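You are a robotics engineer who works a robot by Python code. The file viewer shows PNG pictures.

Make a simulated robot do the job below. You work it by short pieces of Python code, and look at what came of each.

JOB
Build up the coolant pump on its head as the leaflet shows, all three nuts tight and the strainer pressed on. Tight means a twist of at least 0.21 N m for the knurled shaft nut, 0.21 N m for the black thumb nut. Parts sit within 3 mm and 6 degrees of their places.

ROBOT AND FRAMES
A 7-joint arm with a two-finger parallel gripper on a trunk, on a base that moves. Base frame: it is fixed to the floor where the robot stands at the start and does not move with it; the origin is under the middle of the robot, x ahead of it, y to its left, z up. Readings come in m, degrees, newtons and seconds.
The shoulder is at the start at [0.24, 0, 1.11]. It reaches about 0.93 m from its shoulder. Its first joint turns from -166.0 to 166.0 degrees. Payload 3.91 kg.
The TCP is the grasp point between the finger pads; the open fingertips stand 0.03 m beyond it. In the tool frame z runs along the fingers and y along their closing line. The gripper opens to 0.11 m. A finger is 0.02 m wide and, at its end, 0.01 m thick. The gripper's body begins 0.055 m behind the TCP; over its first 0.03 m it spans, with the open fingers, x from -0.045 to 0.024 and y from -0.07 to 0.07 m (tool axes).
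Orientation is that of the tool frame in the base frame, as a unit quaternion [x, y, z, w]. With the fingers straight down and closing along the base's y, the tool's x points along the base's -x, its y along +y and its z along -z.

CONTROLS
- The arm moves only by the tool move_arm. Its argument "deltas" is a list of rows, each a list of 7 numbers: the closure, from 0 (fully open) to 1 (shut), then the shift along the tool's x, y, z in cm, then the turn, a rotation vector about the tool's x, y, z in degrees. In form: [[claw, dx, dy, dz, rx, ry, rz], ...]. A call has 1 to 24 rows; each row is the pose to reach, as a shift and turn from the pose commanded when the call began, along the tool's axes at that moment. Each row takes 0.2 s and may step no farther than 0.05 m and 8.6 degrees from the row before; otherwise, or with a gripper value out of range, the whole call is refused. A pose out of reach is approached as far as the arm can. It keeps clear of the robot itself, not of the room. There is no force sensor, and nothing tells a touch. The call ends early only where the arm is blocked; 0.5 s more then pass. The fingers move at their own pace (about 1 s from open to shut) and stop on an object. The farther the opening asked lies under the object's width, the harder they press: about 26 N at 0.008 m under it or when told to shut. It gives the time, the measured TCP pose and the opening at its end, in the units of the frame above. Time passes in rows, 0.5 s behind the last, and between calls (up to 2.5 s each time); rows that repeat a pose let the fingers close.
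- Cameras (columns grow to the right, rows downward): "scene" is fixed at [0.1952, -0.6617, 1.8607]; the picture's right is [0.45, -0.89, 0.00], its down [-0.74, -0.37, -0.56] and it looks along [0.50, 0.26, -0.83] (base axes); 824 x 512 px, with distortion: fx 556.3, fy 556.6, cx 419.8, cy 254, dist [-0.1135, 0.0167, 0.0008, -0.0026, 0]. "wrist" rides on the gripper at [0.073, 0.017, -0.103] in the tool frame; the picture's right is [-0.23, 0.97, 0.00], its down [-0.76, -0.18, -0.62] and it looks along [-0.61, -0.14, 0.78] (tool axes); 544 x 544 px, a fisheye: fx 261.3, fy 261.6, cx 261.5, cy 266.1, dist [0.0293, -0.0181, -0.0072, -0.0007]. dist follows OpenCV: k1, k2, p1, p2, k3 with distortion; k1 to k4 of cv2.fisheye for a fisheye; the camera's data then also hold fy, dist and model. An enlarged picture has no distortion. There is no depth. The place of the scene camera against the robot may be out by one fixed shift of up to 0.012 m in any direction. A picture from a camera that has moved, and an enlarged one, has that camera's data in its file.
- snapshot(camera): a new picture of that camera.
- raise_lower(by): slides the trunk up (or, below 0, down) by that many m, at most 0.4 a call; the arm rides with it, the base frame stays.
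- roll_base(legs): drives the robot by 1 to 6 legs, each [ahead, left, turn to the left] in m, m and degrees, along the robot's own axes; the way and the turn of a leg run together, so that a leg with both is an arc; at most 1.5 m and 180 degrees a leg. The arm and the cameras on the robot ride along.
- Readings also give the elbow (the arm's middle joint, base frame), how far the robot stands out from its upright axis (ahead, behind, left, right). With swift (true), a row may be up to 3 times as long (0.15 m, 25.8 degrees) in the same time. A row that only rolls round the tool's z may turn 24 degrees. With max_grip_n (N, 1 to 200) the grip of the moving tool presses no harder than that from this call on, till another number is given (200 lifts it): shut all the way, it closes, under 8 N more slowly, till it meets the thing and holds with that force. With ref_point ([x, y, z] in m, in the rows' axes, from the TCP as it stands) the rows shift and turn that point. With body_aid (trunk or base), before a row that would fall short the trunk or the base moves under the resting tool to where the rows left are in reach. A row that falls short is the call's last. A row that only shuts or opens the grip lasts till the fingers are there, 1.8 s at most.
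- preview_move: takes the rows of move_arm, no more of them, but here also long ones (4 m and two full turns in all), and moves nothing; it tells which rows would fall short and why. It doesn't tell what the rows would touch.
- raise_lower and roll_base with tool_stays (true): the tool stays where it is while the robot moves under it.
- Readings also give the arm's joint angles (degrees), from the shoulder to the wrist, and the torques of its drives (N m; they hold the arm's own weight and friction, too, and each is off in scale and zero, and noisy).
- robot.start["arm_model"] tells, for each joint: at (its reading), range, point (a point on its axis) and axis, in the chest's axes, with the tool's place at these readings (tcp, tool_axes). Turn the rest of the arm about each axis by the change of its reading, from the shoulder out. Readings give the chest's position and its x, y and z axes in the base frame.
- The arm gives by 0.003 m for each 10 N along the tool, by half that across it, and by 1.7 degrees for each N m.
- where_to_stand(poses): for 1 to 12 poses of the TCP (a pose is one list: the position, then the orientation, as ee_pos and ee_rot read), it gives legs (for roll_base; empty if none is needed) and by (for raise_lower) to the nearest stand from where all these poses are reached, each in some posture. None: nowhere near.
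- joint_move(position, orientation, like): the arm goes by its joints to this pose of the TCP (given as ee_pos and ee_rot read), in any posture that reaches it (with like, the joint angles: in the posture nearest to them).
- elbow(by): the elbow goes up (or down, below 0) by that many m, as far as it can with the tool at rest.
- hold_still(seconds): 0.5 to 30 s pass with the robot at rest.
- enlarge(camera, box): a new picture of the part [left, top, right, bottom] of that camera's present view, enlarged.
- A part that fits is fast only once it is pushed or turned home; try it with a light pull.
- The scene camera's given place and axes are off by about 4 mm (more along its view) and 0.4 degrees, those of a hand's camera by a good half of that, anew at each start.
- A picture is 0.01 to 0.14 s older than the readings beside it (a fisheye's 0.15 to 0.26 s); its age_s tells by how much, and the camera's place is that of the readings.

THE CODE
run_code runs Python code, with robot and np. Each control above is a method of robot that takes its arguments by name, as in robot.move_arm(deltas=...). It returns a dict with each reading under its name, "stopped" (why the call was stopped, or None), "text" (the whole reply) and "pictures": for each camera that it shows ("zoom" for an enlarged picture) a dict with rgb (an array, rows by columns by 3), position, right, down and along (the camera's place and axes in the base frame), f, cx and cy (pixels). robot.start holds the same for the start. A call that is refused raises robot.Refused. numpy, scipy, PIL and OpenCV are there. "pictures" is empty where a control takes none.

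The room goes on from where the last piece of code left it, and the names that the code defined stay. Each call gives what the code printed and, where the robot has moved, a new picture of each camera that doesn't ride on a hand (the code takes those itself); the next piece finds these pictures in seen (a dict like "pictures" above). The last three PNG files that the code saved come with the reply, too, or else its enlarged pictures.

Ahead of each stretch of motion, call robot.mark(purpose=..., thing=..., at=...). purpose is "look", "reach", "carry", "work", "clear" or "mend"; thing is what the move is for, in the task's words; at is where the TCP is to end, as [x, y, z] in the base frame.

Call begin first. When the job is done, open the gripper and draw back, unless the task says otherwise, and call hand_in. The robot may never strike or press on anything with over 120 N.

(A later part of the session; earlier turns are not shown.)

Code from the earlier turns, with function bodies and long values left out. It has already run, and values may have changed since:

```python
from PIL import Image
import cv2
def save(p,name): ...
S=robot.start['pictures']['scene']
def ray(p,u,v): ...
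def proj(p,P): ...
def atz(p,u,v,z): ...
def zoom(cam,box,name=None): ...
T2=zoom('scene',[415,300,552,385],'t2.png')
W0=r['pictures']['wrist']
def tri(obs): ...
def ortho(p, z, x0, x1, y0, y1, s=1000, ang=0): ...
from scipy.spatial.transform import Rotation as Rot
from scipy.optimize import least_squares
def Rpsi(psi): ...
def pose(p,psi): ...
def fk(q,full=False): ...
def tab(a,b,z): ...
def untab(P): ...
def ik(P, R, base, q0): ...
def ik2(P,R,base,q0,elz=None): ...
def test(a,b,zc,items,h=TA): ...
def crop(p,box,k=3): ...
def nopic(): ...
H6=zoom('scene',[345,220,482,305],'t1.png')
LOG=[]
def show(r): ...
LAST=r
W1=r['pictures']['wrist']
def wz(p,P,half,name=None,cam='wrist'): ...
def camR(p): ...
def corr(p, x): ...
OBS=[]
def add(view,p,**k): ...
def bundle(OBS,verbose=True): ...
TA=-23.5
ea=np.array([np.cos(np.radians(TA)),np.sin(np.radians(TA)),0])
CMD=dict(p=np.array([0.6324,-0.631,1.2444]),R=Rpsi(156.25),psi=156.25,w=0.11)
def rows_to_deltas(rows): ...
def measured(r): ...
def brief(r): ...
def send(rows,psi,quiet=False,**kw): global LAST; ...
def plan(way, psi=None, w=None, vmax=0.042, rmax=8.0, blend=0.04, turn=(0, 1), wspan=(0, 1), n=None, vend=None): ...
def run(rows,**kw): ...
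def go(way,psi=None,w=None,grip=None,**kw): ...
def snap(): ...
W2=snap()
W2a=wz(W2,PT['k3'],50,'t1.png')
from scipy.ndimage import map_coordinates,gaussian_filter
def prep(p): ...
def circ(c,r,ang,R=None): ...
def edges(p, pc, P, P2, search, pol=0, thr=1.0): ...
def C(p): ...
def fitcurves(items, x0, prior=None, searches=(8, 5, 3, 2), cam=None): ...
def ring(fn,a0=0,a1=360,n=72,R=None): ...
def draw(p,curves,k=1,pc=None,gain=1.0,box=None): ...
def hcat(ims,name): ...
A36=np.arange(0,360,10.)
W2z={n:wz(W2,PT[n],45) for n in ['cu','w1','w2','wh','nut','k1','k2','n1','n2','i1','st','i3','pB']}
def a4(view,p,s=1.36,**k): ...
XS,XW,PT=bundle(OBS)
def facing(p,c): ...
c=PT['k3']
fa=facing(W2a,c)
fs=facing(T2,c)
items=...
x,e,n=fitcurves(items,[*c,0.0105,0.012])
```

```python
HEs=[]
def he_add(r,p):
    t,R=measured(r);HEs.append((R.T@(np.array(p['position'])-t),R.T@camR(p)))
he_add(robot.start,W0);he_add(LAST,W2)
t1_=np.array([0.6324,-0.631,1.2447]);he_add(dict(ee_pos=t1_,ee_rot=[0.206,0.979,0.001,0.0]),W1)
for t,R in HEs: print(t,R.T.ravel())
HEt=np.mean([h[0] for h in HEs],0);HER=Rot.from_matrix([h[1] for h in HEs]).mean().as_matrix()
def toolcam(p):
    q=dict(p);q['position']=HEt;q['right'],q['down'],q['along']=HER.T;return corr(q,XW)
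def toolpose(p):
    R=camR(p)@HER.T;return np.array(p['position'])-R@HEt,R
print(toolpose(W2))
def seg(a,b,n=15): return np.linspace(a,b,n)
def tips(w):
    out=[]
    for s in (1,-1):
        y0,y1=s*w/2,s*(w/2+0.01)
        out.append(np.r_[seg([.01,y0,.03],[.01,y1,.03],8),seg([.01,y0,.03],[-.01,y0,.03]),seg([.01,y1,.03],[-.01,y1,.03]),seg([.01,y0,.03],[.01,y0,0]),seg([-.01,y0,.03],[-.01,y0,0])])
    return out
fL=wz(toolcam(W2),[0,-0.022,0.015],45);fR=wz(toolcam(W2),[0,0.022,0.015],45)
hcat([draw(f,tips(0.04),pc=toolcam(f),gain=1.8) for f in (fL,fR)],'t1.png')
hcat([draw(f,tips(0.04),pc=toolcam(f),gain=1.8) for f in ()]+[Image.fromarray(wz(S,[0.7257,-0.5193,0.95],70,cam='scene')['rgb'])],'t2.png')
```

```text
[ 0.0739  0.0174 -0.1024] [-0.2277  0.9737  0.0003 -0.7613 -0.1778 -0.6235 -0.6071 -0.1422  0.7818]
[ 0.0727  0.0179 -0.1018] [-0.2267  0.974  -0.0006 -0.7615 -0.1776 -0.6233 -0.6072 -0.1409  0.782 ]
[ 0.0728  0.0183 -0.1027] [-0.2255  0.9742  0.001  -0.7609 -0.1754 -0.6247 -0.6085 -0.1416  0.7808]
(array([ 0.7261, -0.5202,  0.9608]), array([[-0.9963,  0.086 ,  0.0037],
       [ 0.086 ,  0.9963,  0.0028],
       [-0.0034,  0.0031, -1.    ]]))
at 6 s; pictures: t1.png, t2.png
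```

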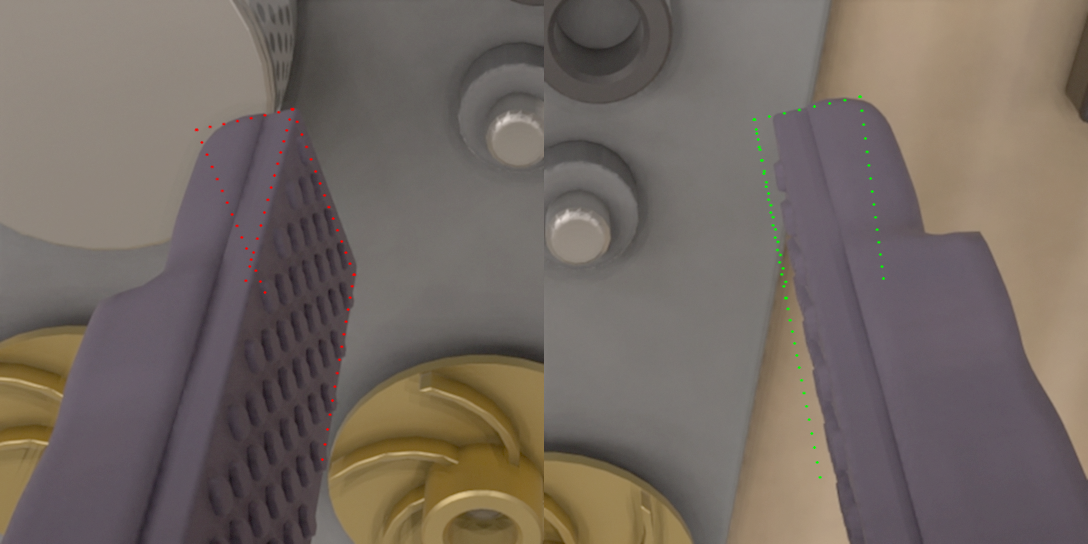

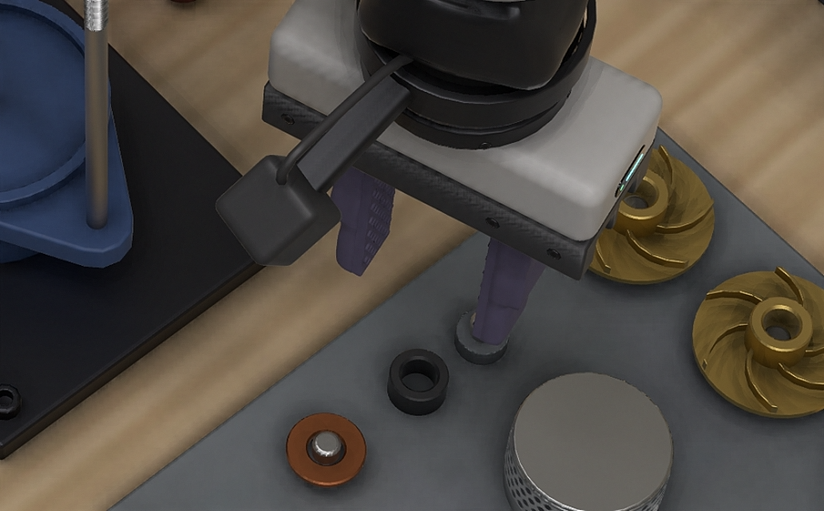

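```python
TOBS=[(fL,lambda d:[.01,-.02-d,.03],293,108),(fL,lambda d:[-.01,-.02-d,.03],356,268),(fR,lambda d:[.01,.02+d,.03],228,116)]
def tcam0(p):
    q=dict(p);q['position']=HEt;q['right'],q['down'],q['along']=HER.T;return q
def bundle(OBS,verbose=True):
    names=sorted({o[2] for o in OBS}); names=[n for n in names if len({o[0] for o in OBS if o[2]==n})>1]
    ob=[o for o in OBS if o[2] in names]; views=sorted({o[0] for o in ob if o[0]!='S'})
    X0=np.array([tri([(o[1],o[3],o[4]) for o in ob if o[2]==n])[0] for n in names])
    def un(x): return x[:6],x[6:12],x[12],x[13:13+6*len(views)].reshape(-1,6),x[13+6*len(views):].reshape(-1,3)
    def f(x):
        xs,xw,d,xv,X=un(x);res=[];cache={}
        for v,p,n,u,w in ob:
            if id(p) not in cache: cache[id(p)]=corr(p,xs if v=='S' else xw+xv[views.index(v)])
            res.append((proj(cache[id(p)],X[names.index(n)])-[u,w])/(1.5 if v=='S' else 1.0))
        for p,fn,u,w in TOBS: res.append((proj(corr(tcam0(p),xw),np.array(fn(d)))-[u,w])/3)
        return np.r_[np.concatenate(res),xs[:3]/0.008,xs[3:]/0.007,xw[:3]/0.002,xw[3:]/0.003,(xv/[.0004,.0004,.0004,.0008,.0008,.0008]).ravel(),d/0.002]
    s=least_squares(f,np.r_[np.zeros(13+6*len(views)),X0.ravel()],loss='soft_l1',x_scale=1e-3)
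    xs,xw,d,xv,X=un(s.x)
    if verbose: print('rms',np.sqrt(np.mean(s.fun[:2*len(ob)]**2)),'\nscene',xs,'\nwrist',xw,'d',d,'tool res',s.fun[2*len(ob):2*len(ob)+2*len(TOBS)]*3)
    return xs,xw,dict(zip(names,X))
XS,XW,PT=bundle(OBS)
x,e,n=fitcurves(items,[*PT['k3'],0.0105,0.011]);print(x,e,n,PT['sh'],PT['k1'],PT['wh'],PT['bA'])
k3=x[:3].copy()
r=robot.elbow(by=0.06);brief(r);LAST=r
tgt=np.array([k3[0],k3[1],0.892])
go([tgt],w=0.034,vmax=0.03)
W3=snap();he_add(LAST,W3);W3a=wz(W3,k3,50)
fa=facing(W3a,k3)
it3=[(W3a,ring(lambda x:(x[:3],0.0105),fa+80,fa+280),0),(W3a,ring(lambda x:([x[0],x[1],x[2]-0.011],0.0105),fa-70,fa+70),0)]
x3,e,n=fitcurves(it3,k3,searches=(15,8,4,2));print(x3,e,n,toolpose(W3)[0])
hcat([draw(W3a,[it[1](x3)[0] for it in it3],gain=2)],'t1.png')
```

```text
rms 0.5539520287355584 
scene [-0.0012  0.0028 -0.0043  0.0025 -0.006   0.    ] 
wrist [ 0.0006  0.0011 -0.     -0.0055 -0.0021  0.001 ] d 0.000867272583896033 tool res [ 1.0078 -0.6413 -0.7432  4.0197 -0.5303 -1.7588]
[ 0.7327 -0.5202  0.8584  0.0105  0.0109] 0.3285115547259114 288 [ 0.7439 -0.3407  1.0211] [ 0.5983 -0.5025  0.8593] [ 0.6211 -0.5594  0.8591] [ 0.8252 -0.185   0.8419]
t=6.4 pos=[ 0.7255 -0.5205  0.9616] err_mm=[-0.2 -1.2  1.6] drot=[ 0.22 -0.24 -0.04] psi=175.0 open=0.0403 elbow=[-0.16  0.12  1.22] q=[-76.0, 107.0, 86.4, 135.5, 75.7, 80.5, 102.4] tq=[-0.81, 7.57, -5.07, -1.93, -0.05, -0.04, 0.03] chest z=1.1094 stopped=None
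t=7.9 pos=[ 0.7322 -0.5204  0.8922] err_mm=[-0.5 -0.2  0.2] drot=[ 0.22 -0.24  0.07] psi=175.0 open=0.0382 elbow=[-0.14  0.12  1.18] q=[-73.1, 102.5, 97.7, 135.1, 86.5, 76.0, 100.5] tq=[0.23, 8.12, -5.13, -0.9, 0.04, -0.04, -0.04] chest z=1.1094 stopped=None
[ 0.729  -0.5194  0.8625] 0.32840209561803746 94 [ 0.7312 -0.5215  0.8914]
at 8 s; pictures: scene, t1.png
```

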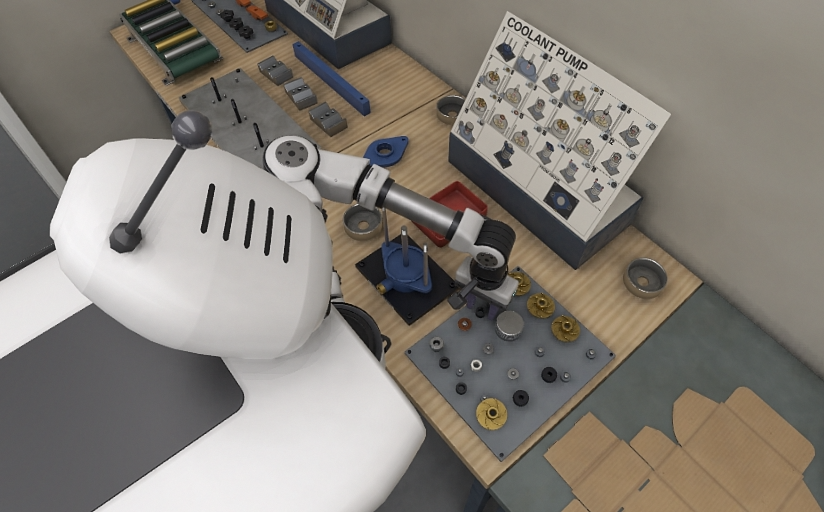

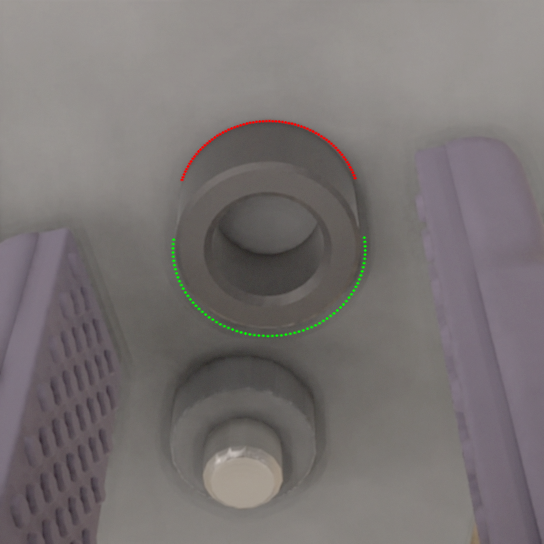

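```python
def prep(p):
    if '_g' not in p:
        im=255*(p['rgb'].astype(np.float32)/255)**0.55
        p['_g']=[gaussian_filter(im[...,c],1.0) for c in range(3)]
    return p['_g']
def plan(way,psi=None,w=None,vmax=0.042,rmax=8.0,blend=0.04,turn=(0,1),wat=0.0,n=None):
    P=[CMD['p']]+[np.array(x,float) for x in way]; pts=[P[0]]
    for i in range(1,len(P)-1):
        a,b,c=P[i-1],P[i],P[i+1];la,lc=np.linalg.norm(b-a),np.linalg.norm(c-b)
        bl=blend[i-1] if np.ndim(blend) else blend
        s=b+(a-b)*min(bl/max(la,1e-9),0.5 if i>1 else 0.9);e=b+(c-b)*min(bl/max(lc,1e-9),0.5 if i<len(P)-2 else 0.9)
        for t in np.linspace(0,1,20): pts.append((1-t)**2*s+2*t*(1-t)*b+t*t*e)
    pts.append(P[-1]);pts=np.array(pts);L=np.r_[0,np.cumsum(np.linalg.norm(np.diff(pts,axis=0),axis=1)+1e-9)]
    psi0=CMD['psi'];psi=psi0 if psi is None else psi;w0=CMD['w'];w=w0 if w is None else w
    def ease(t,k=0.25):
        t=np.clip(t,0,1);v=1/(1-k)
        return np.where(t<k,v*t*t/(2*k),np.where(t>1-k,1-v*(1-t)**2/(2*k),v*(t-k/2)))
    for N in range(n or 2,200):
        t=np.arange(1,N+1)/N;s=ease(t)
        X=np.stack([np.interp(s*L[-1],L,pts[:,j]) for j in range(3)],1)
        ps=psi0+(psi-psi0)*ease((t-turn[0])/(turn[1]-turn[0]),0.15)
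        ws=np.where(t>=wat,w,w0)
        if np.linalg.norm(np.diff(np.r_[[P[0]],X],axis=0),axis=1).max()<=vmax and np.abs(np.diff(np.r_[psi0,ps])).max()<=rmax: break
    return [(X[i],RC(ps[i]),ws[i],ps[i]) for i in range(N)]
TILT=np.zeros(3)
def RC(psi): return Rot.from_rotvec(np.radians(TILT)).as_matrix()@Rpsi(psi)
P0=atz(C(W3a),268,249,0.858)
it3=[(W3a,ring(lambda x:(x[:3],x[3])),1),(W3a,ring(lambda x:([x[0],x[1],x[2]-x[4]],0.0105),fa-70,fa+70),1)]
x3,e,n=fitcurves(it3,[*P0,0.0072,0.0115],prior=[1,1,1e-5,1,1],searches=(5,3,2));print(P0,x3,e,n)
P2=atz(C(W2a),284,305,0.858)
it2=[(W2a,ring(lambda x:(x[:3],x[3])),1)]
x2,e,n=fitcurves(it2,[*P2,0.0072],prior=[1,1,1e-5,1],searches=(5,3,2));print(x2,e,n)
o3=proj(C(W3a),x3[:3]);o2=proj(C(W2a),x2[:3])
add('W3',W3a,k3=tuple(o3),pA=(243,477));print(tri([(C(W3a),*o3),(C(W2a),*o2)]))
XS,XW,PT=bundle(OBS);print(PT['k3'],PT['pA'])
t,R=toolpose(W3);print('in tool',R.T@(atz(C(W3a),*o3,0.858)-t))
hcat([draw(W3a,[it[1](x3)[0] for it in it3]+[circ(x3[:3]-[0,0,0.0005],0.0105,A36)],gain=2)],'t1.png')
```

```text
[ 0.7308 -0.5201  0.858 ] [ 0.7309 -0.5202  0.858   0.0072  0.0115] 0.10460024931518563 124
[ 0.7331 -0.5203  0.858   0.0072] 0.08964525663859571 61
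(array([ 0.7383, -0.5223,  0.8438]), [np.float64(0.0003235785331443243), np.float64(0.00032357853314426196)])
rms 0.592029742450175 
scene [-0.0012  0.0015 -0.0044  0.0006 -0.0059  0.0006] 
wrist [ 0.0008  0.0013  0.0003 -0.0038 -0.003   0.0005] d 0.0008311734512797945 tool res [ 0.951  -0.7663 -0.7014  4.3758 -0.5345 -1.8325]
[ 0.7316 -0.52    0.858 ] [ 0.7611 -0.533   0.8585]
in tool [0.0004 0.0011 0.0334]
at 8 s; pictures: t1.png
```

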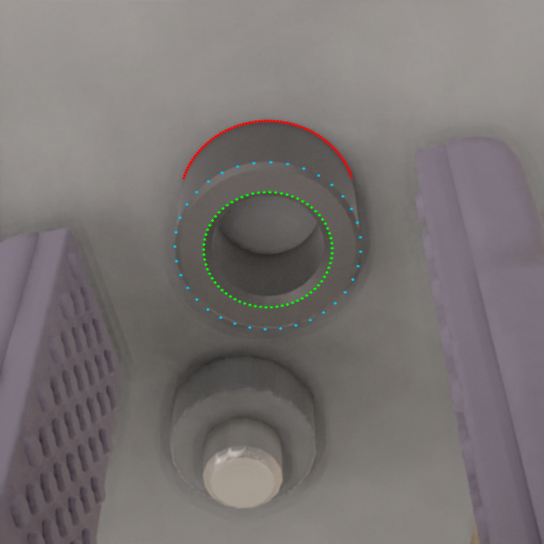

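```python
def close(grip=None,w=0.0):
    return send([(CMD['p'],CMD['R'],w)],CMD['psi'],**({} if grip is None else dict(max_grip_n=grip)))
d=CMD['R']@np.array([0.0004,0.0011,0])
rows=plan([[CMD['p'][0]+d[0],CMD['p'][1]+d[1],0.879]],n=3)
rows.append((rows[-1][0],rows[-1][1],0.0,rows[-1][3]))
run(rows,max_grip_n=15)
W4=snap();he_add(LAST,W4);W4a=wz(toolcam(W4),[0,0,0.022],50)
def fit_spacer_tool(p,x0,rfix=None,pol=1,searches=(12,6,3,2)):
    it=[(p,ring(lambda x:(x[:3],x[3])),pol)]
    x,e,n=fitcurves(it,x0,prior=[1,1,1e-6,1] if rfix is None else [1,1,1,1e-7],searches=searches,cam=toolcam);return x,e,n
x4,e,n=fit_spacer_tool(W4a,[0,0,0.0205,0.0072]);print(x4*1000,e,n,x3[3]*1000,x2[3]*1000)
hcat([draw(W4a,[circ(x4[:3],x4[3],A36),circ(x4[:3]+[0,0,0.0115],0.0105,A36)],pc=toolcam(W4a),gain=2)],'t1.png')
```

```text
t=10.6 pos=[ 0.7323 -0.5193  0.8784] err_mm=[-0.1 -0.2 -0.6] drot=[ 0.23 -0.01  0.19] psi=175.0 open=0.0194 elbow=[-0.14  0.12  1.18] q=[-72.8, 101.6, 99.7, 134.9, 88.5, 75.1, 100.3] tq=[0.1, 8.52, -5.13, -0.33, -0.05, 0.08, -0.01] chest z=1.1094 stopped=None
[ 0.9134  0.0763 20.5     7.2119] 0.0806167314290469 52 7.234909690102693 7.24818771093564
at 11 s; pictures: scene, t1.png
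```

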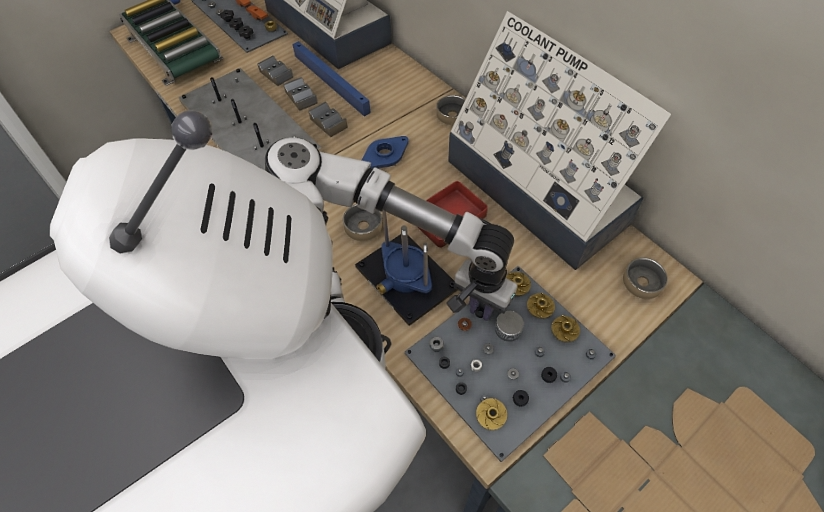

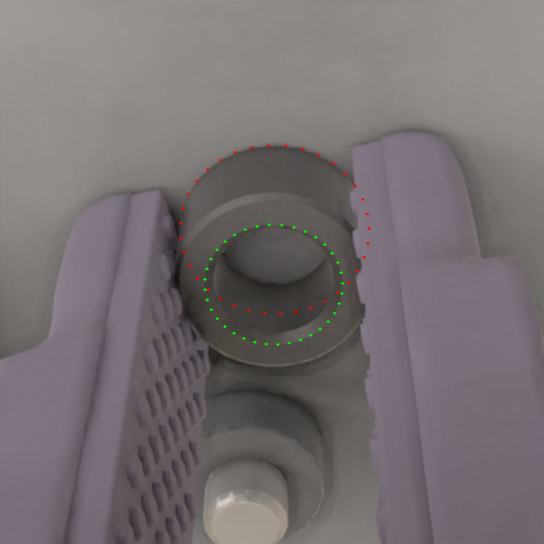

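```python
sh=PT['sh'].copy()
robot.mark(purpose='carry',thing='first black spacer',at=[sh[0],sh[1],0.972])
p0=CMD['p']
go([[p0[0],p0[1],1.09],[sh[0],sh[1],1.085]],psi=246.5,blend=0.06,turn=(0.15,1))
W5=snap();he_add(LAST,W5);W5a=wz(toolcam(W5),[0,0,0.04],50,'t1.png');Image.fromarray(W5['rgb']).resize((816,816),Image.BICUBIC).save('w.png')
S5=wz(S,sh+[0,0,0.01],69,'t2.png',cam='scene')
```

```text
t=13.6 pos=[ 0.7421 -0.3398  1.0853] err_mm=[-1.6  1.   0.3] drot=[ 0.16 -0.03  0.09] psi=246.5 open=0.0196 elbow=[-0.33  0.13  1.23] q=[-105.3, 107.8, 67.7, 125.9, 62.6, 96.7, 63.9] tq=[0.22, 7.62, -5.16, -3.41, 0.03, 0.07, 0.03] chest z=1.1098 stopped=None
at 14 s; pictures: scene, t1.png, w.png, t2.png
```

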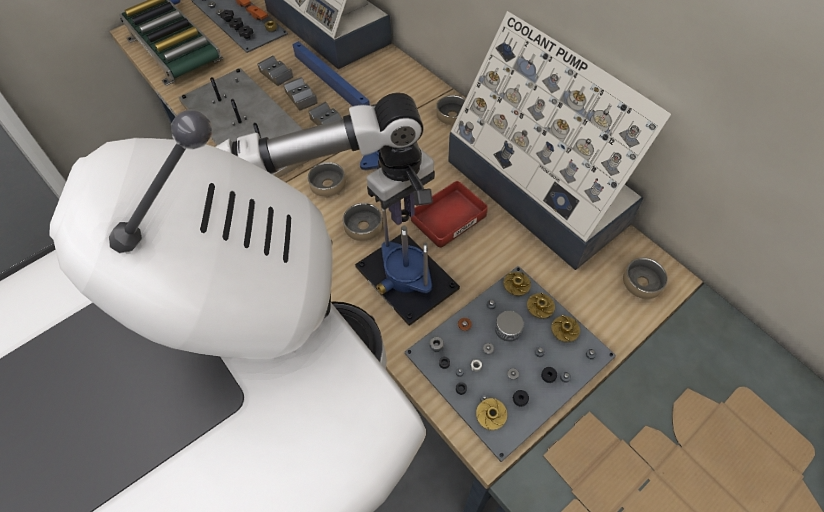

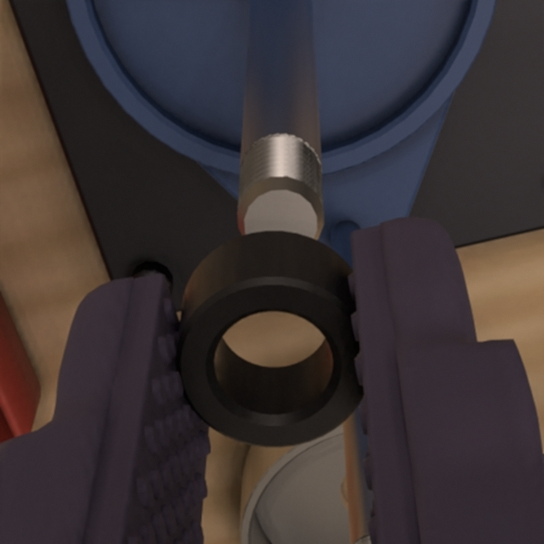

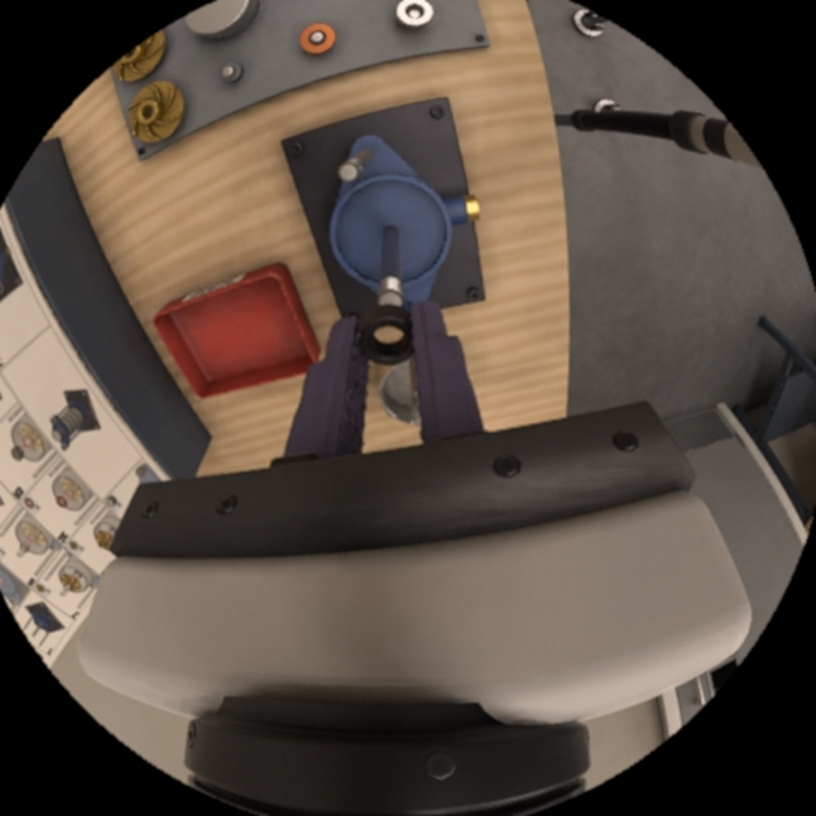

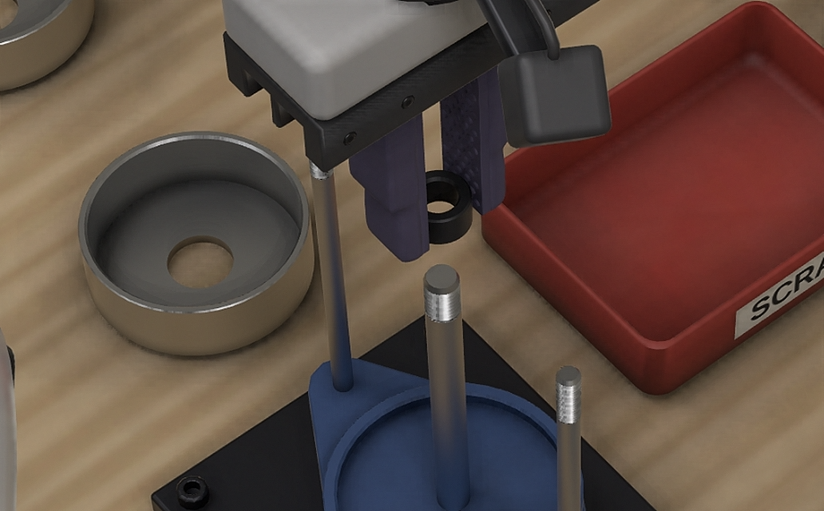

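```python
def tile(p,P,h=60,k=2,gain=1.6,pc=None):
    u,v=proj(pc or C(p),np.array(P,float));u0,v0=int(round(u))-h,int(round(v))-h
    im=np.clip(255*(p['rgb']/255.)**(1/gain),0,255).astype(np.uint8)
    im=Image.fromarray(im).crop((u0,v0,u0+2*h,v0+2*h)).resize((2*h*k,2*h*k),Image.BICUBIC)
    return im,(u0,v0,k)
def tiles(view,lst,name,h=50,k=2,gain=1.6):
    global TL
    TL=[];ims=[]
    for n,p in lst:
        im,o=tile(p,PT[n],h,k,gain);ims.append(im);TL.append((view,n,p,o,2*h*k))
    hcat(ims,name)
def click(*uv):
    for j,(q,(view,n,p,(u0,v0,k),wd)) in enumerate(zip(uv,TL)):
        if q is not None: OBS.append((view,p,n,u0+(q[0]-j*wd+.5)/k-.5,v0+(q[1]+.5)/k-.5))
W5z={n:wz(C(W5),PT[n],40) for n in ['rR','s1','s2','s3','cu','t2','pA','i1']}
W5h=wz(C(W5),[sh[0],sh[1],0.89],62)
tiles('W5',[('sh',W5a)]+[(n,W5z[n]) for n in ['rR','s1','s2','s3','cu']],'t1.png')
hcat([draw(W5h,[],gain=1.5,k=2)],'t2.png')
```

```text
at 14 s; pictures: t1.png, t2.png
```

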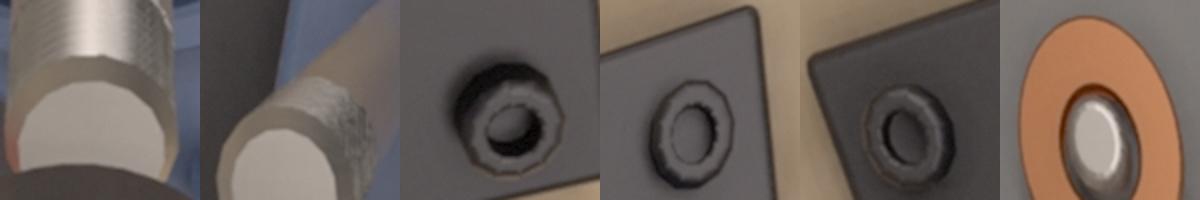

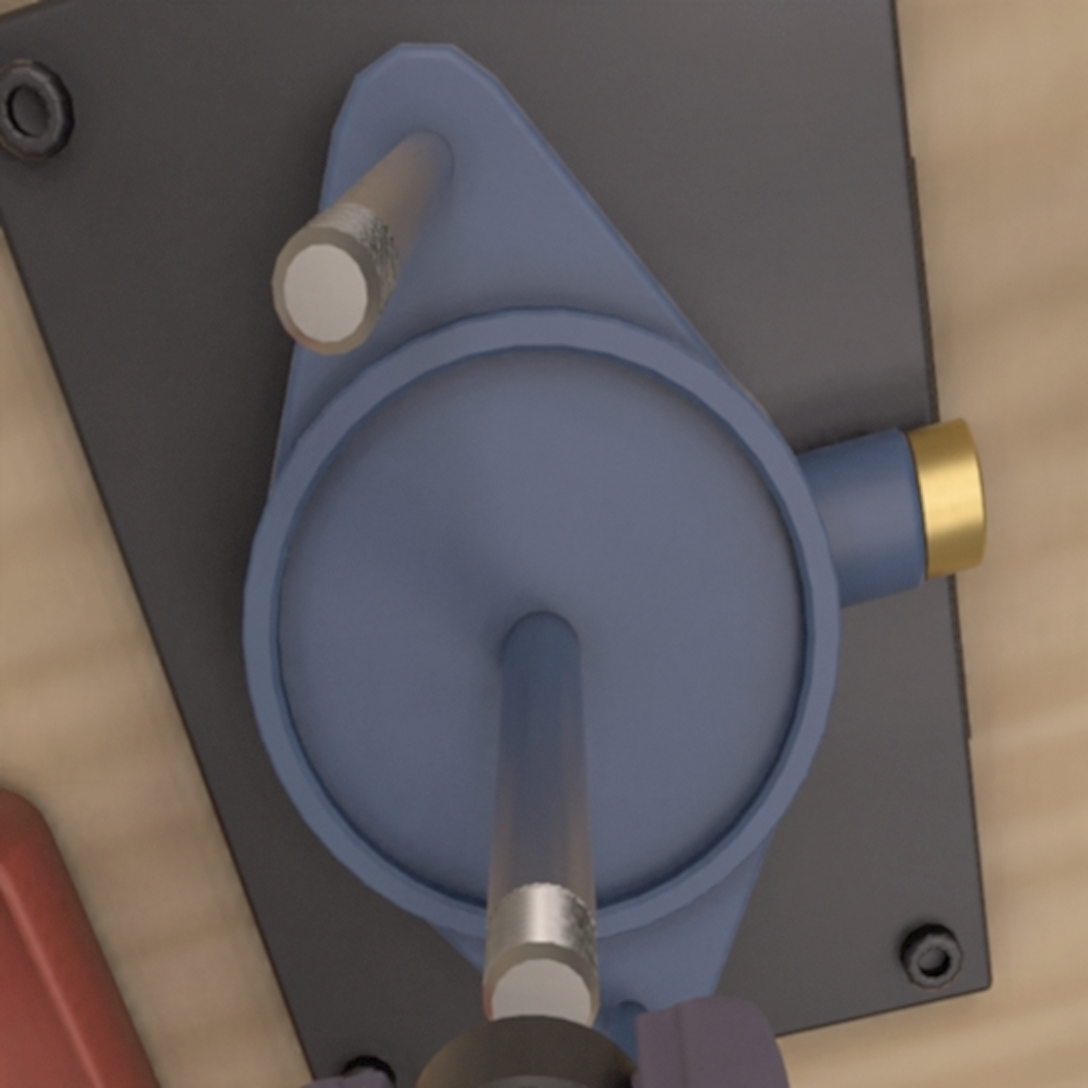

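```python
click(None,None,(516,126),(694,130),(903,135),(1098,138))
def fit_top(p,P0,r,pol=0,a0=0,a1=360,searches=(5,3,2),cam=None,n=72):
    it=[(p,ring(lambda x:(x[:3],x[3]),a0,a1,n),pol)]
    x,e,k=fitcurves(it,[*P0,r],prior=[1,1,1e-6,1],searches=searches,cam=cam);return x,e,k
def setobs(view,p,n,P):
    global OBS
    OBS=[o for o in OBS if not(o[0]==view and o[2]==n)];OBS.append((view,p,n,*proj(C(p),P)))
fa=facing(W5a,sh)
xa,e,k=fit_top(W5a,atz(C(W5a),281,221,1.021),0.005,-1,fa-100,fa+100);print('shaft',xa,e,k);setobs('W5',W5a,'sh',xa[:3])
xb,e,k=fit_top(W5z['rR'],atz(C(W5h),163,146,1.036),0.003,-1);print('rod',xb,e,k);setobs('W5',W5z['rR'],'rR',xb[:3])
xc,e,k=fit_top(H6,PT['sh'],0.005,0,searches=(3,2));print('shaft S',xc,e,k);setobs('S',H6,'sh',xc[:3])
xd,e,k=fit_top(H6,PT['rR'],0.003,0,searches=(3,2));print('rod S',xd,e,k);setobs('S',H6,'rR',xd[:3])
hcat([draw(W5a,[circ(xa[:3],xa[3],A36)],3,box=(230,160,330,260)),draw(H6,[circ(xc[:3],xc[3],A36)],6,box=(330,20,380,70)),draw(H6,[circ(xd[:3],xd[3],A36)],6,box=(460,120,510,170))],'t1.png')
XS,XW,PT=bundle(OBS)
for n in ['sh','rR','rL','s1','s2','s3','k3','k1','wh','bA','bC']: print(n,PT[n])
print(np.linalg.norm((PT['sh']-PT['rR'])[:2]),np.linalg.norm((PT['sh']-PT['rL'])[:2]))
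```

```text
shaft [ 0.7462 -0.3386  1.021   0.0049] 0.13782647006655574 72
rod [ 0.7217 -0.3971  1.036   0.003 ] 0.08015681666815946 72
shaft S [ 0.7439 -0.3408  1.0203  0.0049] 0.0690390581382877 72
rod S [ 0.7177 -0.3997  1.0368  0.0029] 0.1441315708940153 72
rms 0.6550581003066477 
scene [ 0.0013 -0.0006 -0.007  -0.001  -0.0087  0.0009] 
wrist [ 0.0009  0.0016  0.0002 -0.0019 -0.0026  0.0013] d 0.0007809289693634384 tool res [-0.1319 -0.7012 -1.7029  4.4603 -3.1753 -1.8531]
sh [ 0.7449 -0.3395  1.0195]
rR [ 0.7202 -0.3981  1.0345]
rL [ 0.7699 -0.2808  1.035 ]
s1 [ 0.7231 -0.2412  0.8557]
s2 [ 0.6588 -0.3937  0.8548]
s3 [ 0.7668 -0.439   0.8523]
k3 [ 0.732  -0.5195  0.8576]
k1 [ 0.5978 -0.5022  0.8578]
wh [ 0.6205 -0.5593  0.8578]
bA [ 0.824  -0.1842  0.8416]
bC [ 0.9695 -0.8091  0.8412]
0.06360224099764512 0.06378963345098493
at 14 s; pictures: t1.png
```

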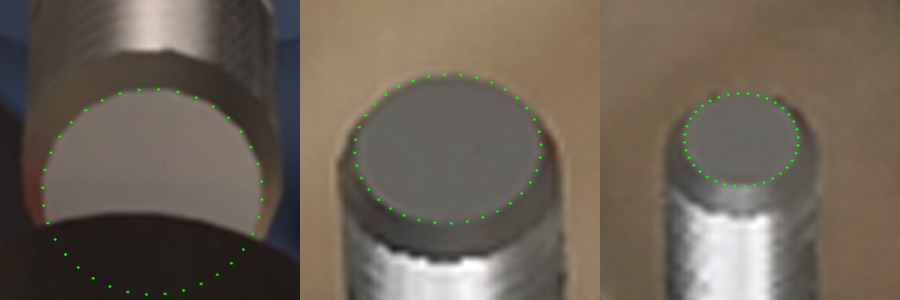

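```python
def pin_scene(p,Pw,uv):
    # scene camera shifted so that its ray through uv passes the point Pw
    pc=C(p);d=ray(pc,*uv);v=Pw-pc['position'];q=dict(pc);q['position']=pc['position']+(v-d*(v@d));return q
SHZ=1.020
fa=facing(W5a,sh);xa,e,k=fit_top(W5a,atz(C(W5a),281,221,SHZ),0.005,-1,fa-100,fa+100);print(xa)
xc,e,k=fit_top(S5,PT['sh'],0.0049,0,searches=(3,2));S5c=pin_scene(S5,xa[:3],proj(C(S5),xc[:3]));print(S5c['position']-C(S5)['position'])
t,R=toolpose(W5);P0=t+R@x4[:3];fs=facing(S5,P0)
cam5=lambda p: S5c if p is S5 else C(p)
it=[(W5a,ring(lambda x:(x[:3],x[3])),0),(W5a,ring(lambda x:(x[:3]-[0,0,x[4]],0.0105),fa-50,fa+50),1),(W5a,ring(lambda x:(x[:3]-[0,0,0.0005],0.0105),fa+130,fa+230),1),
    (S5,ring(lambda x:(x[:3]-[0,0,x[4]],0.0105),fs-10,fs+70),1),(S5,ring(lambda x:(x[:3]-[0,0,0.0005],0.0105),fs+100,fs+190),1)]
x,e,k=fitcurves(it,[*P0,0.00725,0.0115],cam=cam5,searches=(4,3,2));print(x,e,k,'rel mm',(x[:3]-xa[:3])*1000,'in tool',R.T@(x[:3]-t)*1000)
hcat([draw(W5a,[i[1](x)[0] for i in it[:3]],2,gain=1.6,box=(160,210,390,460)),draw(S5,[i[1](x)[0] for i in it[3:]]+[circ(x[:3],x[3],A36)],5,gain=1.6,pc=S5c,box=(400,155,500,255))],'t1.png')
print('shaft in tool',R.T@(xa[:3]-t)*1000, R)
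```

```text
[ 0.7463 -0.3382  1.02    0.0049]
[0.0011 0.0012 0.0011]
[ 0.7447 -0.3415  1.0639  0.0073  0.0115] 0.2540455166641632 250 rel mm [-1.5985 -3.367  43.9099] in tool [ 0.173   0.0425 21.7958]
shaft in tool [-3.4384 -0.2244 65.7146] [[-0.3981 -0.9173 -0.0019]
 [-0.9173  0.3981  0.0037]
 [-0.0026  0.0032 -1.    ]]
at 14 s; pictures: t1.png
```

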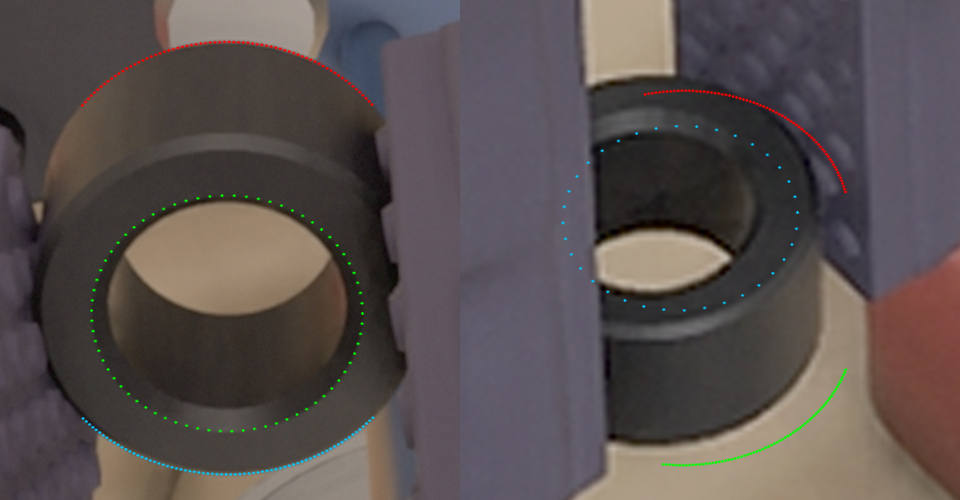

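```python
W6=snap();W6a=wz(toolcam(W5),[0,0,0.04],50);S6=wz(S,sh+[0,0,0.01],69,cam='scene')
print(W5['position'],W5a['position'],W5h['position'],W6a['position'],W5a['along'],W6a['along'],W5a['age_s'],W6a['age_s'])
xa2,e,k=fit_top(W6a,atz(C(W6a),281,221,SHZ),0.005,-1,fa-100,fa+100,searches=(20,10,5,3,2));print(xa2,proj(C(W6a),xa2[:3]),proj(C(W5a),xa[:3]))
hcat([draw(W5a,[],gain=1.5,box=(170,100,390,460)),draw(W6a,[],gain=1.5,box=(170,100,390,460)),draw(S5,[],2,gain=1.5,box=(380,150,520,330)),draw(S6,[],2,gain=1.5,box=(380,150,520,330))],'t1.png')
```

```text
[ 0.6995 -0.4018  1.1879] [ 0.6995 -0.4018  1.1879] [ 0.6995 -0.4018  1.1879] [ 0.6995 -0.4018  1.1879] [ 0.3703  0.5038 -0.7804] [ 0.3703  0.5038 -0.7804] 0.233 0.233
[ 0.7463 -0.3382  1.02    0.0049] [280.3038 224.0825] [280.3091 224.0777]
at 14 s; pictures: t1.png
```

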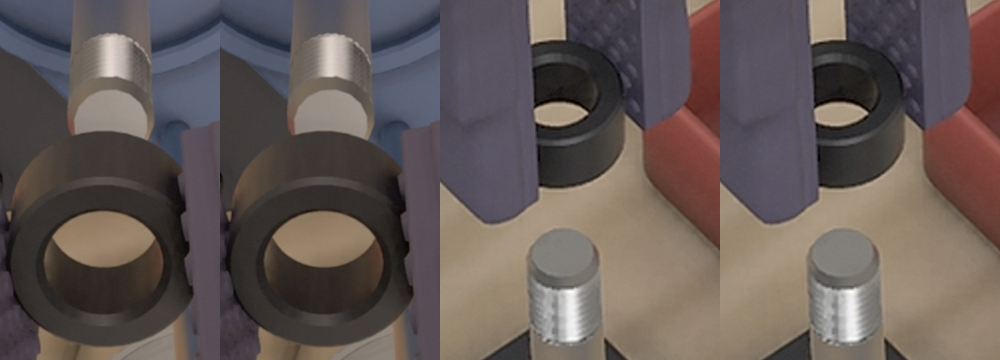

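```python
r=robot.hold_still(seconds=0.5);brief(r);LAST=r
W6=snap();he_add(LAST,W6);W6a=wz(toolcam(W5),[0,0,0.04],50);S6=wz(S,sh+[0,0,0.01],69,cam='scene')
W6h=wz(C(W6),[sh[0],sh[1],0.89],62);W6z={n:wz(C(W6),PT[n],40) for n in ['rR','s1','s2','s3','cu','t2','pA','i1']}
print(W6a['position'],W6a['age_s'],toolpose(W6)[0])
xa2,e,k=fit_top(W6a,atz(C(W6a),281,221,SHZ),0.005,-1,fa-100,fa+100,searches=(20,10,5,3,2));print(xa2,proj(C(W6a),xa2[:3]),proj(C(W5a),xa[:3]))
hcat([draw(W5a,[],gain=1.5,box=(170,100,390,460)),draw(W6a,[circ(xa2[:3],xa2[3],A36)],gain=1.5,box=(170,100,390,460)),draw(S5,[],2,gain=1.5,box=(380,150,520,330)),draw(S6,[],2,gain=1.5,box=(380,150,520,330))],'t1.png')
tiles('W6',[(n,W6z[n]) for n in ['rR','s1','s2','s3','cu','pA']],'t2.png')
```

```text
t=14.1 pos=[ 0.7422 -0.3401  1.0854] err_mm=[-1.5  0.7  0.4] drot=[ 0.16 -0.03 -0.01] psi=246.5 open=0.0196 elbow=[-0.33  0.13  1.23] q=[-105.2, 107.8, 67.7, 125.9, 62.6, 96.7, 64.0] tq=[0.21, 8.0, -5.24, -3.19, -0.04, -0.02, 0.04] chest z=1.1098 stopped=None
[ 0.6995 -0.402   1.1879] 0.21 [ 0.745  -0.3417  1.0857]
[ 0.7465 -0.3405  1.02    0.005 ] [270.8115 212.576 ] [280.3091 224.0777]
at 14 s; pictures: scene, t1.png, t2.png
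```

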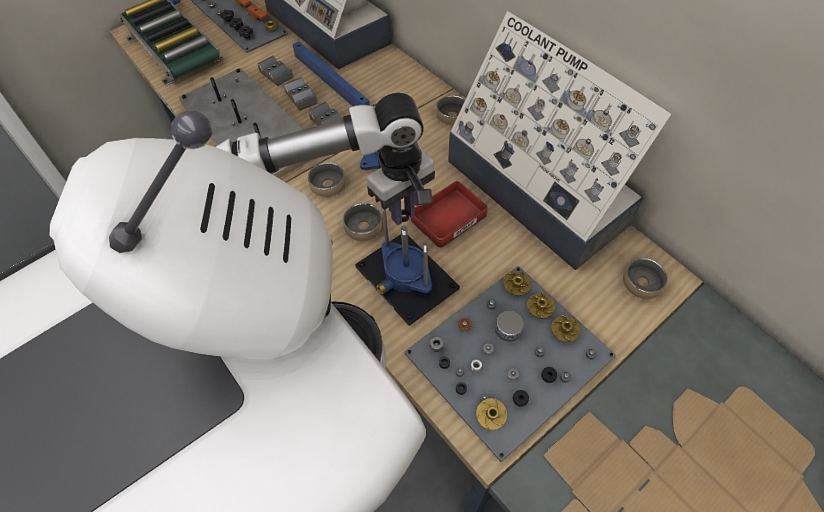

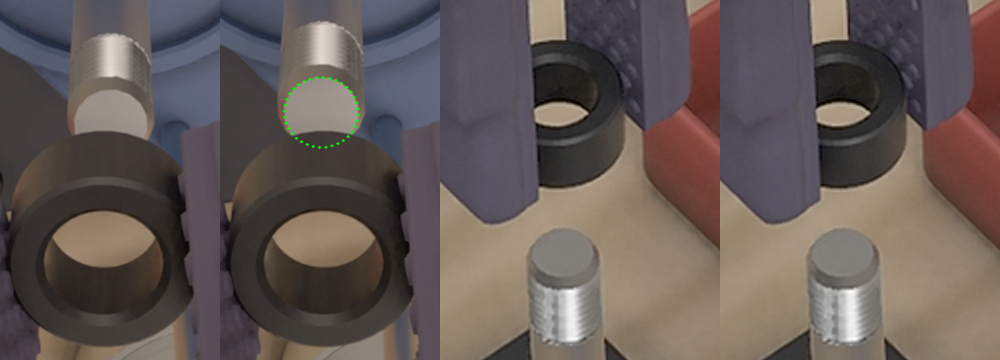

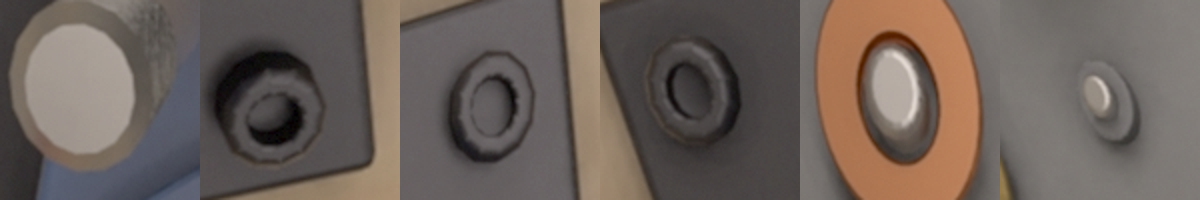

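```python
print(np.mean([h[0] for h in HEs],0))
HEt=np.array([0.0731,0.0174,-0.1027])
def fixpos(p,cmd=None):
    cmd=CMD['p'] if cmd is None else cmd
    if 'raw' not in p: p['raw']=np.array(p['position'])
    p['position']=cmd+camR(p)@HER.T@HEt;return p
_zoom=zoom
def zoom(cam,box,name=None):
    p=_zoom(cam,box,name);return fixpos(p) if cam=='wrist' else p
def snap(): return fixpos(robot.snapshot(camera='wrist')['pictures']['wrist'])
click(None,(276,117),(495,103),(690,90),(895,88),(1094,97))
for p in [W6,W6a,W6h]+list(W6z.values()): fixpos(p)
OBS=[o for o in OBS if o[0] not in('W5',)]
for o in OBS:
    if o[0]=='W2': fixpos(o[1],np.array([0.7257,-0.5193,0.96]))
    if o[0]=='W3': fixpos(o[1],np.array([0.7327,-0.5202,0.892]))
VS={'W0':0.0008,'W1':0.001,'W2':0.002,'W3':0.0015}
def bundle(OBS,verbose=True):
    names=sorted({o[2] for o in OBS}); names=[n for n in names if len({o[0] for o in OBS if o[2]==n})>1]
    ob=[o for o in OBS if o[2] in names]; views=sorted({o[0] for o in ob if o[0]!='S'})
    X0=np.array([tri([(o[1],o[3],o[4]) for o in ob if o[2]==n])[0] for n in names])
    sg=np.array([[VS.get(v,0.0004)]*3+[0.002 if v=='W2' else 0.0008]*3 for v in views])
    def un(x): return x[:6],x[6:12],x[12],x[13:13+6*len(views)].reshape(-1,6),x[13+6*len(views):].reshape(-1,3)
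    def f(x):
        xs,xw,d,xv,X=un(x);res=[];cache={}
        for v,p,n,u,w in ob:
            if id(p) not in cache: cache[id(p)]=corr(p,xs if v=='S' else xw+xv[views.index(v)])
            res.append((proj(cache[id(p)],X[names.index(n)])-[u,w])/(1.2 if v=='S' else 1.0))
        for p,fn,u,w in TOBS: res.append((proj(corr(tcam0(p),xw),np.array(fn(d)))-[u,w])/3)
        return np.r_[np.concatenate(res),xs[:3]/0.008,xs[3:]/0.007,xw[:3]/0.002,xw[3:]/0.003,(xv/sg).ravel(),d/0.002]
    s=least_squares(f,np.r_[np.zeros(13+6*len(views)),X0.ravel()],loss='soft_l1',x_scale=1e-3)
    xs,xw,d,xv,X=un(s.x)
    if verbose: print('rms',np.sqrt(np.mean(s.fun[:2*len(ob)]**2)),'\nscene',xs,'\nwrist',xw,'d',d,'tool res',s.fun[2*len(ob):2*len(ob)+2*len(TOBS)]*3,'\n',dict(zip(views,np.round(xv*1000,1).tolist())))
    return xs,xw,dict(zip(names,X))
xa,e,k=fit_top(W6a,atz(C(W6a),270.8,212.6,SHZ),0.005,-1,fa-110,fa+110);setobs('W6',W6a,'sh',xa[:3])
xb,e,k=fit_top(W6z['rR'],PT['rR'],0.003,-1,searches=(15,8,4,2));setobs('W6',W6z['rR'],'rR',xb[:3]);print(xb,e)
XS,XW,PT=bundle(OBS)
for n in ['sh','rR','rL','s1','s2','s3','k3','k1','wh','bA','bC']: print(n,PT[n])
SHZ=PT['sh'][2]
xa,e,k=fit_top(W6a,atz(C(W6a),270.8,212.6,SHZ),0.005,-1,fa-110,fa+110);print(xa*1000)
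xc,e,k=fit_top(S6,PT['sh'],0.0049,0,searches=(3,2));S6c=pin_scene(S6,xa[:3],proj(C(S6),xc[:3]));print(S6c['position']-C(S6)['position'])
t,R=toolpose(W6);P0=t+R@x4[:3];fs=facing(S6,P0)
cam5=lambda p: S6c if p is S6 else C(p)
it=[(W6a,ring(lambda x:(x[:3],x[3])),0),(W6a,ring(lambda x:(x[:3]-[0,0,x[4]],0.0105),fa-50,fa+50),1),(W6a,ring(lambda x:(x[:3]-[0,0,0.0005],0.0105),fa+130,fa+230),1),
    (S6,ring(lambda x:(x[:3]-[0,0,x[4]],0.0105),fs-10,fs+70),1),(S6,ring(lambda x:(x[:3]-[0,0,0.0005],0.0105),fs+100,fs+190),1)]
x,e,k=fitcurves(it,[*P0,0.00725,0.0115],cam=cam5,searches=(6,4,3,2));print(x*1000,e,k,'rel mm',(x[:3]-xa[:3])*1000,'in tool',R.T@(x[:3]-t)*1000)
hcat([draw(W6a,[i[1](x)[0] for i in it[:3]],2,gain=1.6,box=(160,210,390,460)),draw(S6,[i[1](x)[0] for i in it[3:]]+[circ(x[:3],x[3],A36)],5,gain=1.6,pc=S6c,box=(400,155,500,255))],'t1.png')
print('shaft in tool',R.T@(xa[:3]-t)*1000)
```

```text
[ 0.0734  0.0167 -0.1024]
[ 0.72   -0.3985  1.0345  0.003 ] 0.11326252729641459
rms 0.6267630780342955 
scene [ 0.0029  0.0001 -0.0038 -0.     -0.0102  0.0008] 
wrist [ 0.0012  0.0012  0.0006 -0.0019 -0.0019 -0.0004] d 0.0008038977730597776 tool res [ 0.862  -1.0612 -1.0153  4.4602 -0.7825 -1.6625] 
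 {'W0': [0.2, 0.5, -0.2, -0.2, 0.0, 0.2], 'W1': [0.1, 1.0, 0.8, -0.1, -0.2, 0.3], 'W2': [0.1, 0.5, -0.7, 0.2, 0.3, -0.5], 'W3': [-0.2, 0.1, -4.0, -0.0, -0.0, -0.0], 'W6': [0.1, -0.2, 0.1, 0.2, 0.1, -0.4]}
sh [ 0.7449 -0.3399  1.0198]
rR [ 0.7195 -0.3984  1.0353]
rL [ 0.7703 -0.2807  1.0346]
s1 [ 0.725  -0.2405  0.8544]
s2 [ 0.6587 -0.3934  0.8555]
s3 [ 0.7653 -0.4393  0.856 ]
k3 [ 0.7317 -0.5189  0.8583]
k1 [ 0.5982 -0.5018  0.8589]
wh [ 0.6208 -0.5588  0.8592]
bA [ 0.8244 -0.184   0.8415]
bC [ 0.969  -0.8072  0.8417]
[ 745.2193 -339.8946 1019.8309    4.9466]
[ 0.0003 -0.0002  0.0001]
[ 743.1599 -341.7399 1064.5297    7.1572   10.8609] 0.31901249347908667 333 rel mm [-2.0595 -1.8454 44.6988] in tool [ 1.1001  0.0888 20.4676]
shaft in tool [-1.2892 -1.1901 65.1698]
at 14 s; pictures: t1.png
```

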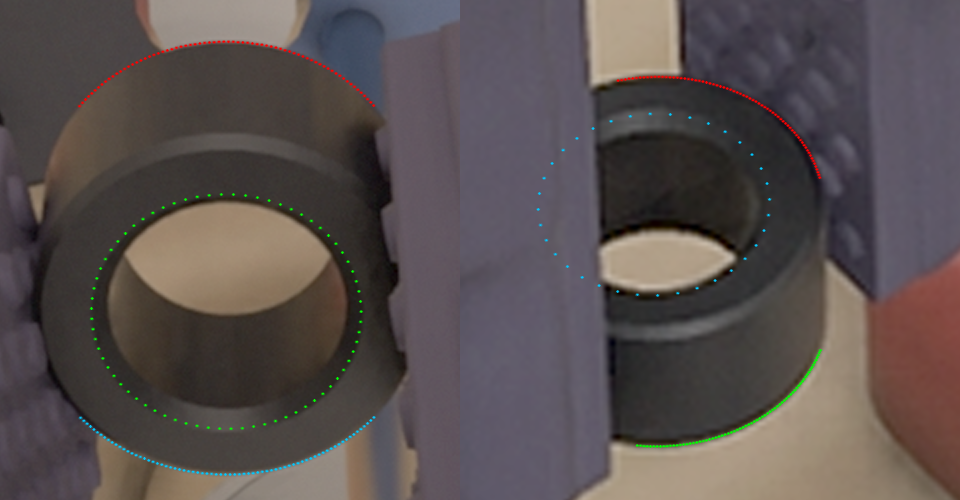

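```python
RZ=PT['rR'][2]
xb,e,k=fit_top(W6z['rR'],PT['rR'],0.003,-1);V=(xa[:3]-xb[:3]);print('V',V*1000,np.linalg.norm(V[:2])*1000,xb*1000)
ROD=xb[:3].copy();SH=xa[:3].copy()
def settle(rows,k=2): return rows+[rows[-1]]*k
def gos(way,k=2,grip=None,**kw): return run(settle(plan(way,**kw),k),**({} if grip is None else dict(max_grip_n=grip)))
def find_rod(W,guess=None,searches=(20,10,5,3,2),z=None):
    g=np.array(ROD if guess is None else guess,float)
    p=wz(C(W),g,40);x,e,k=fit_top(p,g,0.003,-1,searches=searches)
    return x,e,k,p
part=R.T@(x[:3]-t)
rel=x[:3]-xa[:3]
gos([[CMD['p'][0]-rel[0],CMD['p'][1]-rel[1],1.055]],n=4)
W7=snap();he_add(LAST,W7);W7a=wz(toolcam(W7),[0,0,0.035],50);S7=wz(S,SH+[0,0,0.01],69,cam='scene')
xr,e,k,pr=find_rod(W7);print('rod',xr*1000,e,k)
t,R=toolpose(W7);shaft=xr[:3]+V;Pp=t+R@part;print('rel mm',(Pp-shaft)*1000)
hcat([draw(W7a,[circ(shaft,0.00495,A36),circ(Pp,0.0072,A36),circ(shaft-[0,0,0.015],0.006,A36)],2,gain=1.6,box=(160,120,390,460)),draw(S7,[],5,gain=1.6,box=(390,215,500,350))],'t1.png')
```

```text
V [ 25.5595  58.5187 -15.5159] 63.857079146950085 [ 719.6599 -398.4133 1035.3469    2.9655]
t=15.4 pos=[ 0.7452 -0.3393  1.0547] err_mm=[-0.6 -0.3 -0.3] drot=[ 0.16 -0.03 -0.01] psi=246.5 open=0.0196 elbow=[-0.33  0.13  1.22] q=[-105.1, 105.8, 71.5, 127.9, 66.3, 94.5, 63.6] tq=[0.2, 7.88, -5.33, -3.31, 0.04, -0.08, 0.01] chest z=1.1098 stopped=None
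rod [ 719.6588 -397.9695 1035.3469    3.3556] 0.5243503036500221 48
rel mm [-0.0081 -0.464  14.7   ]
at 15 s; pictures: scene, t1.png
```

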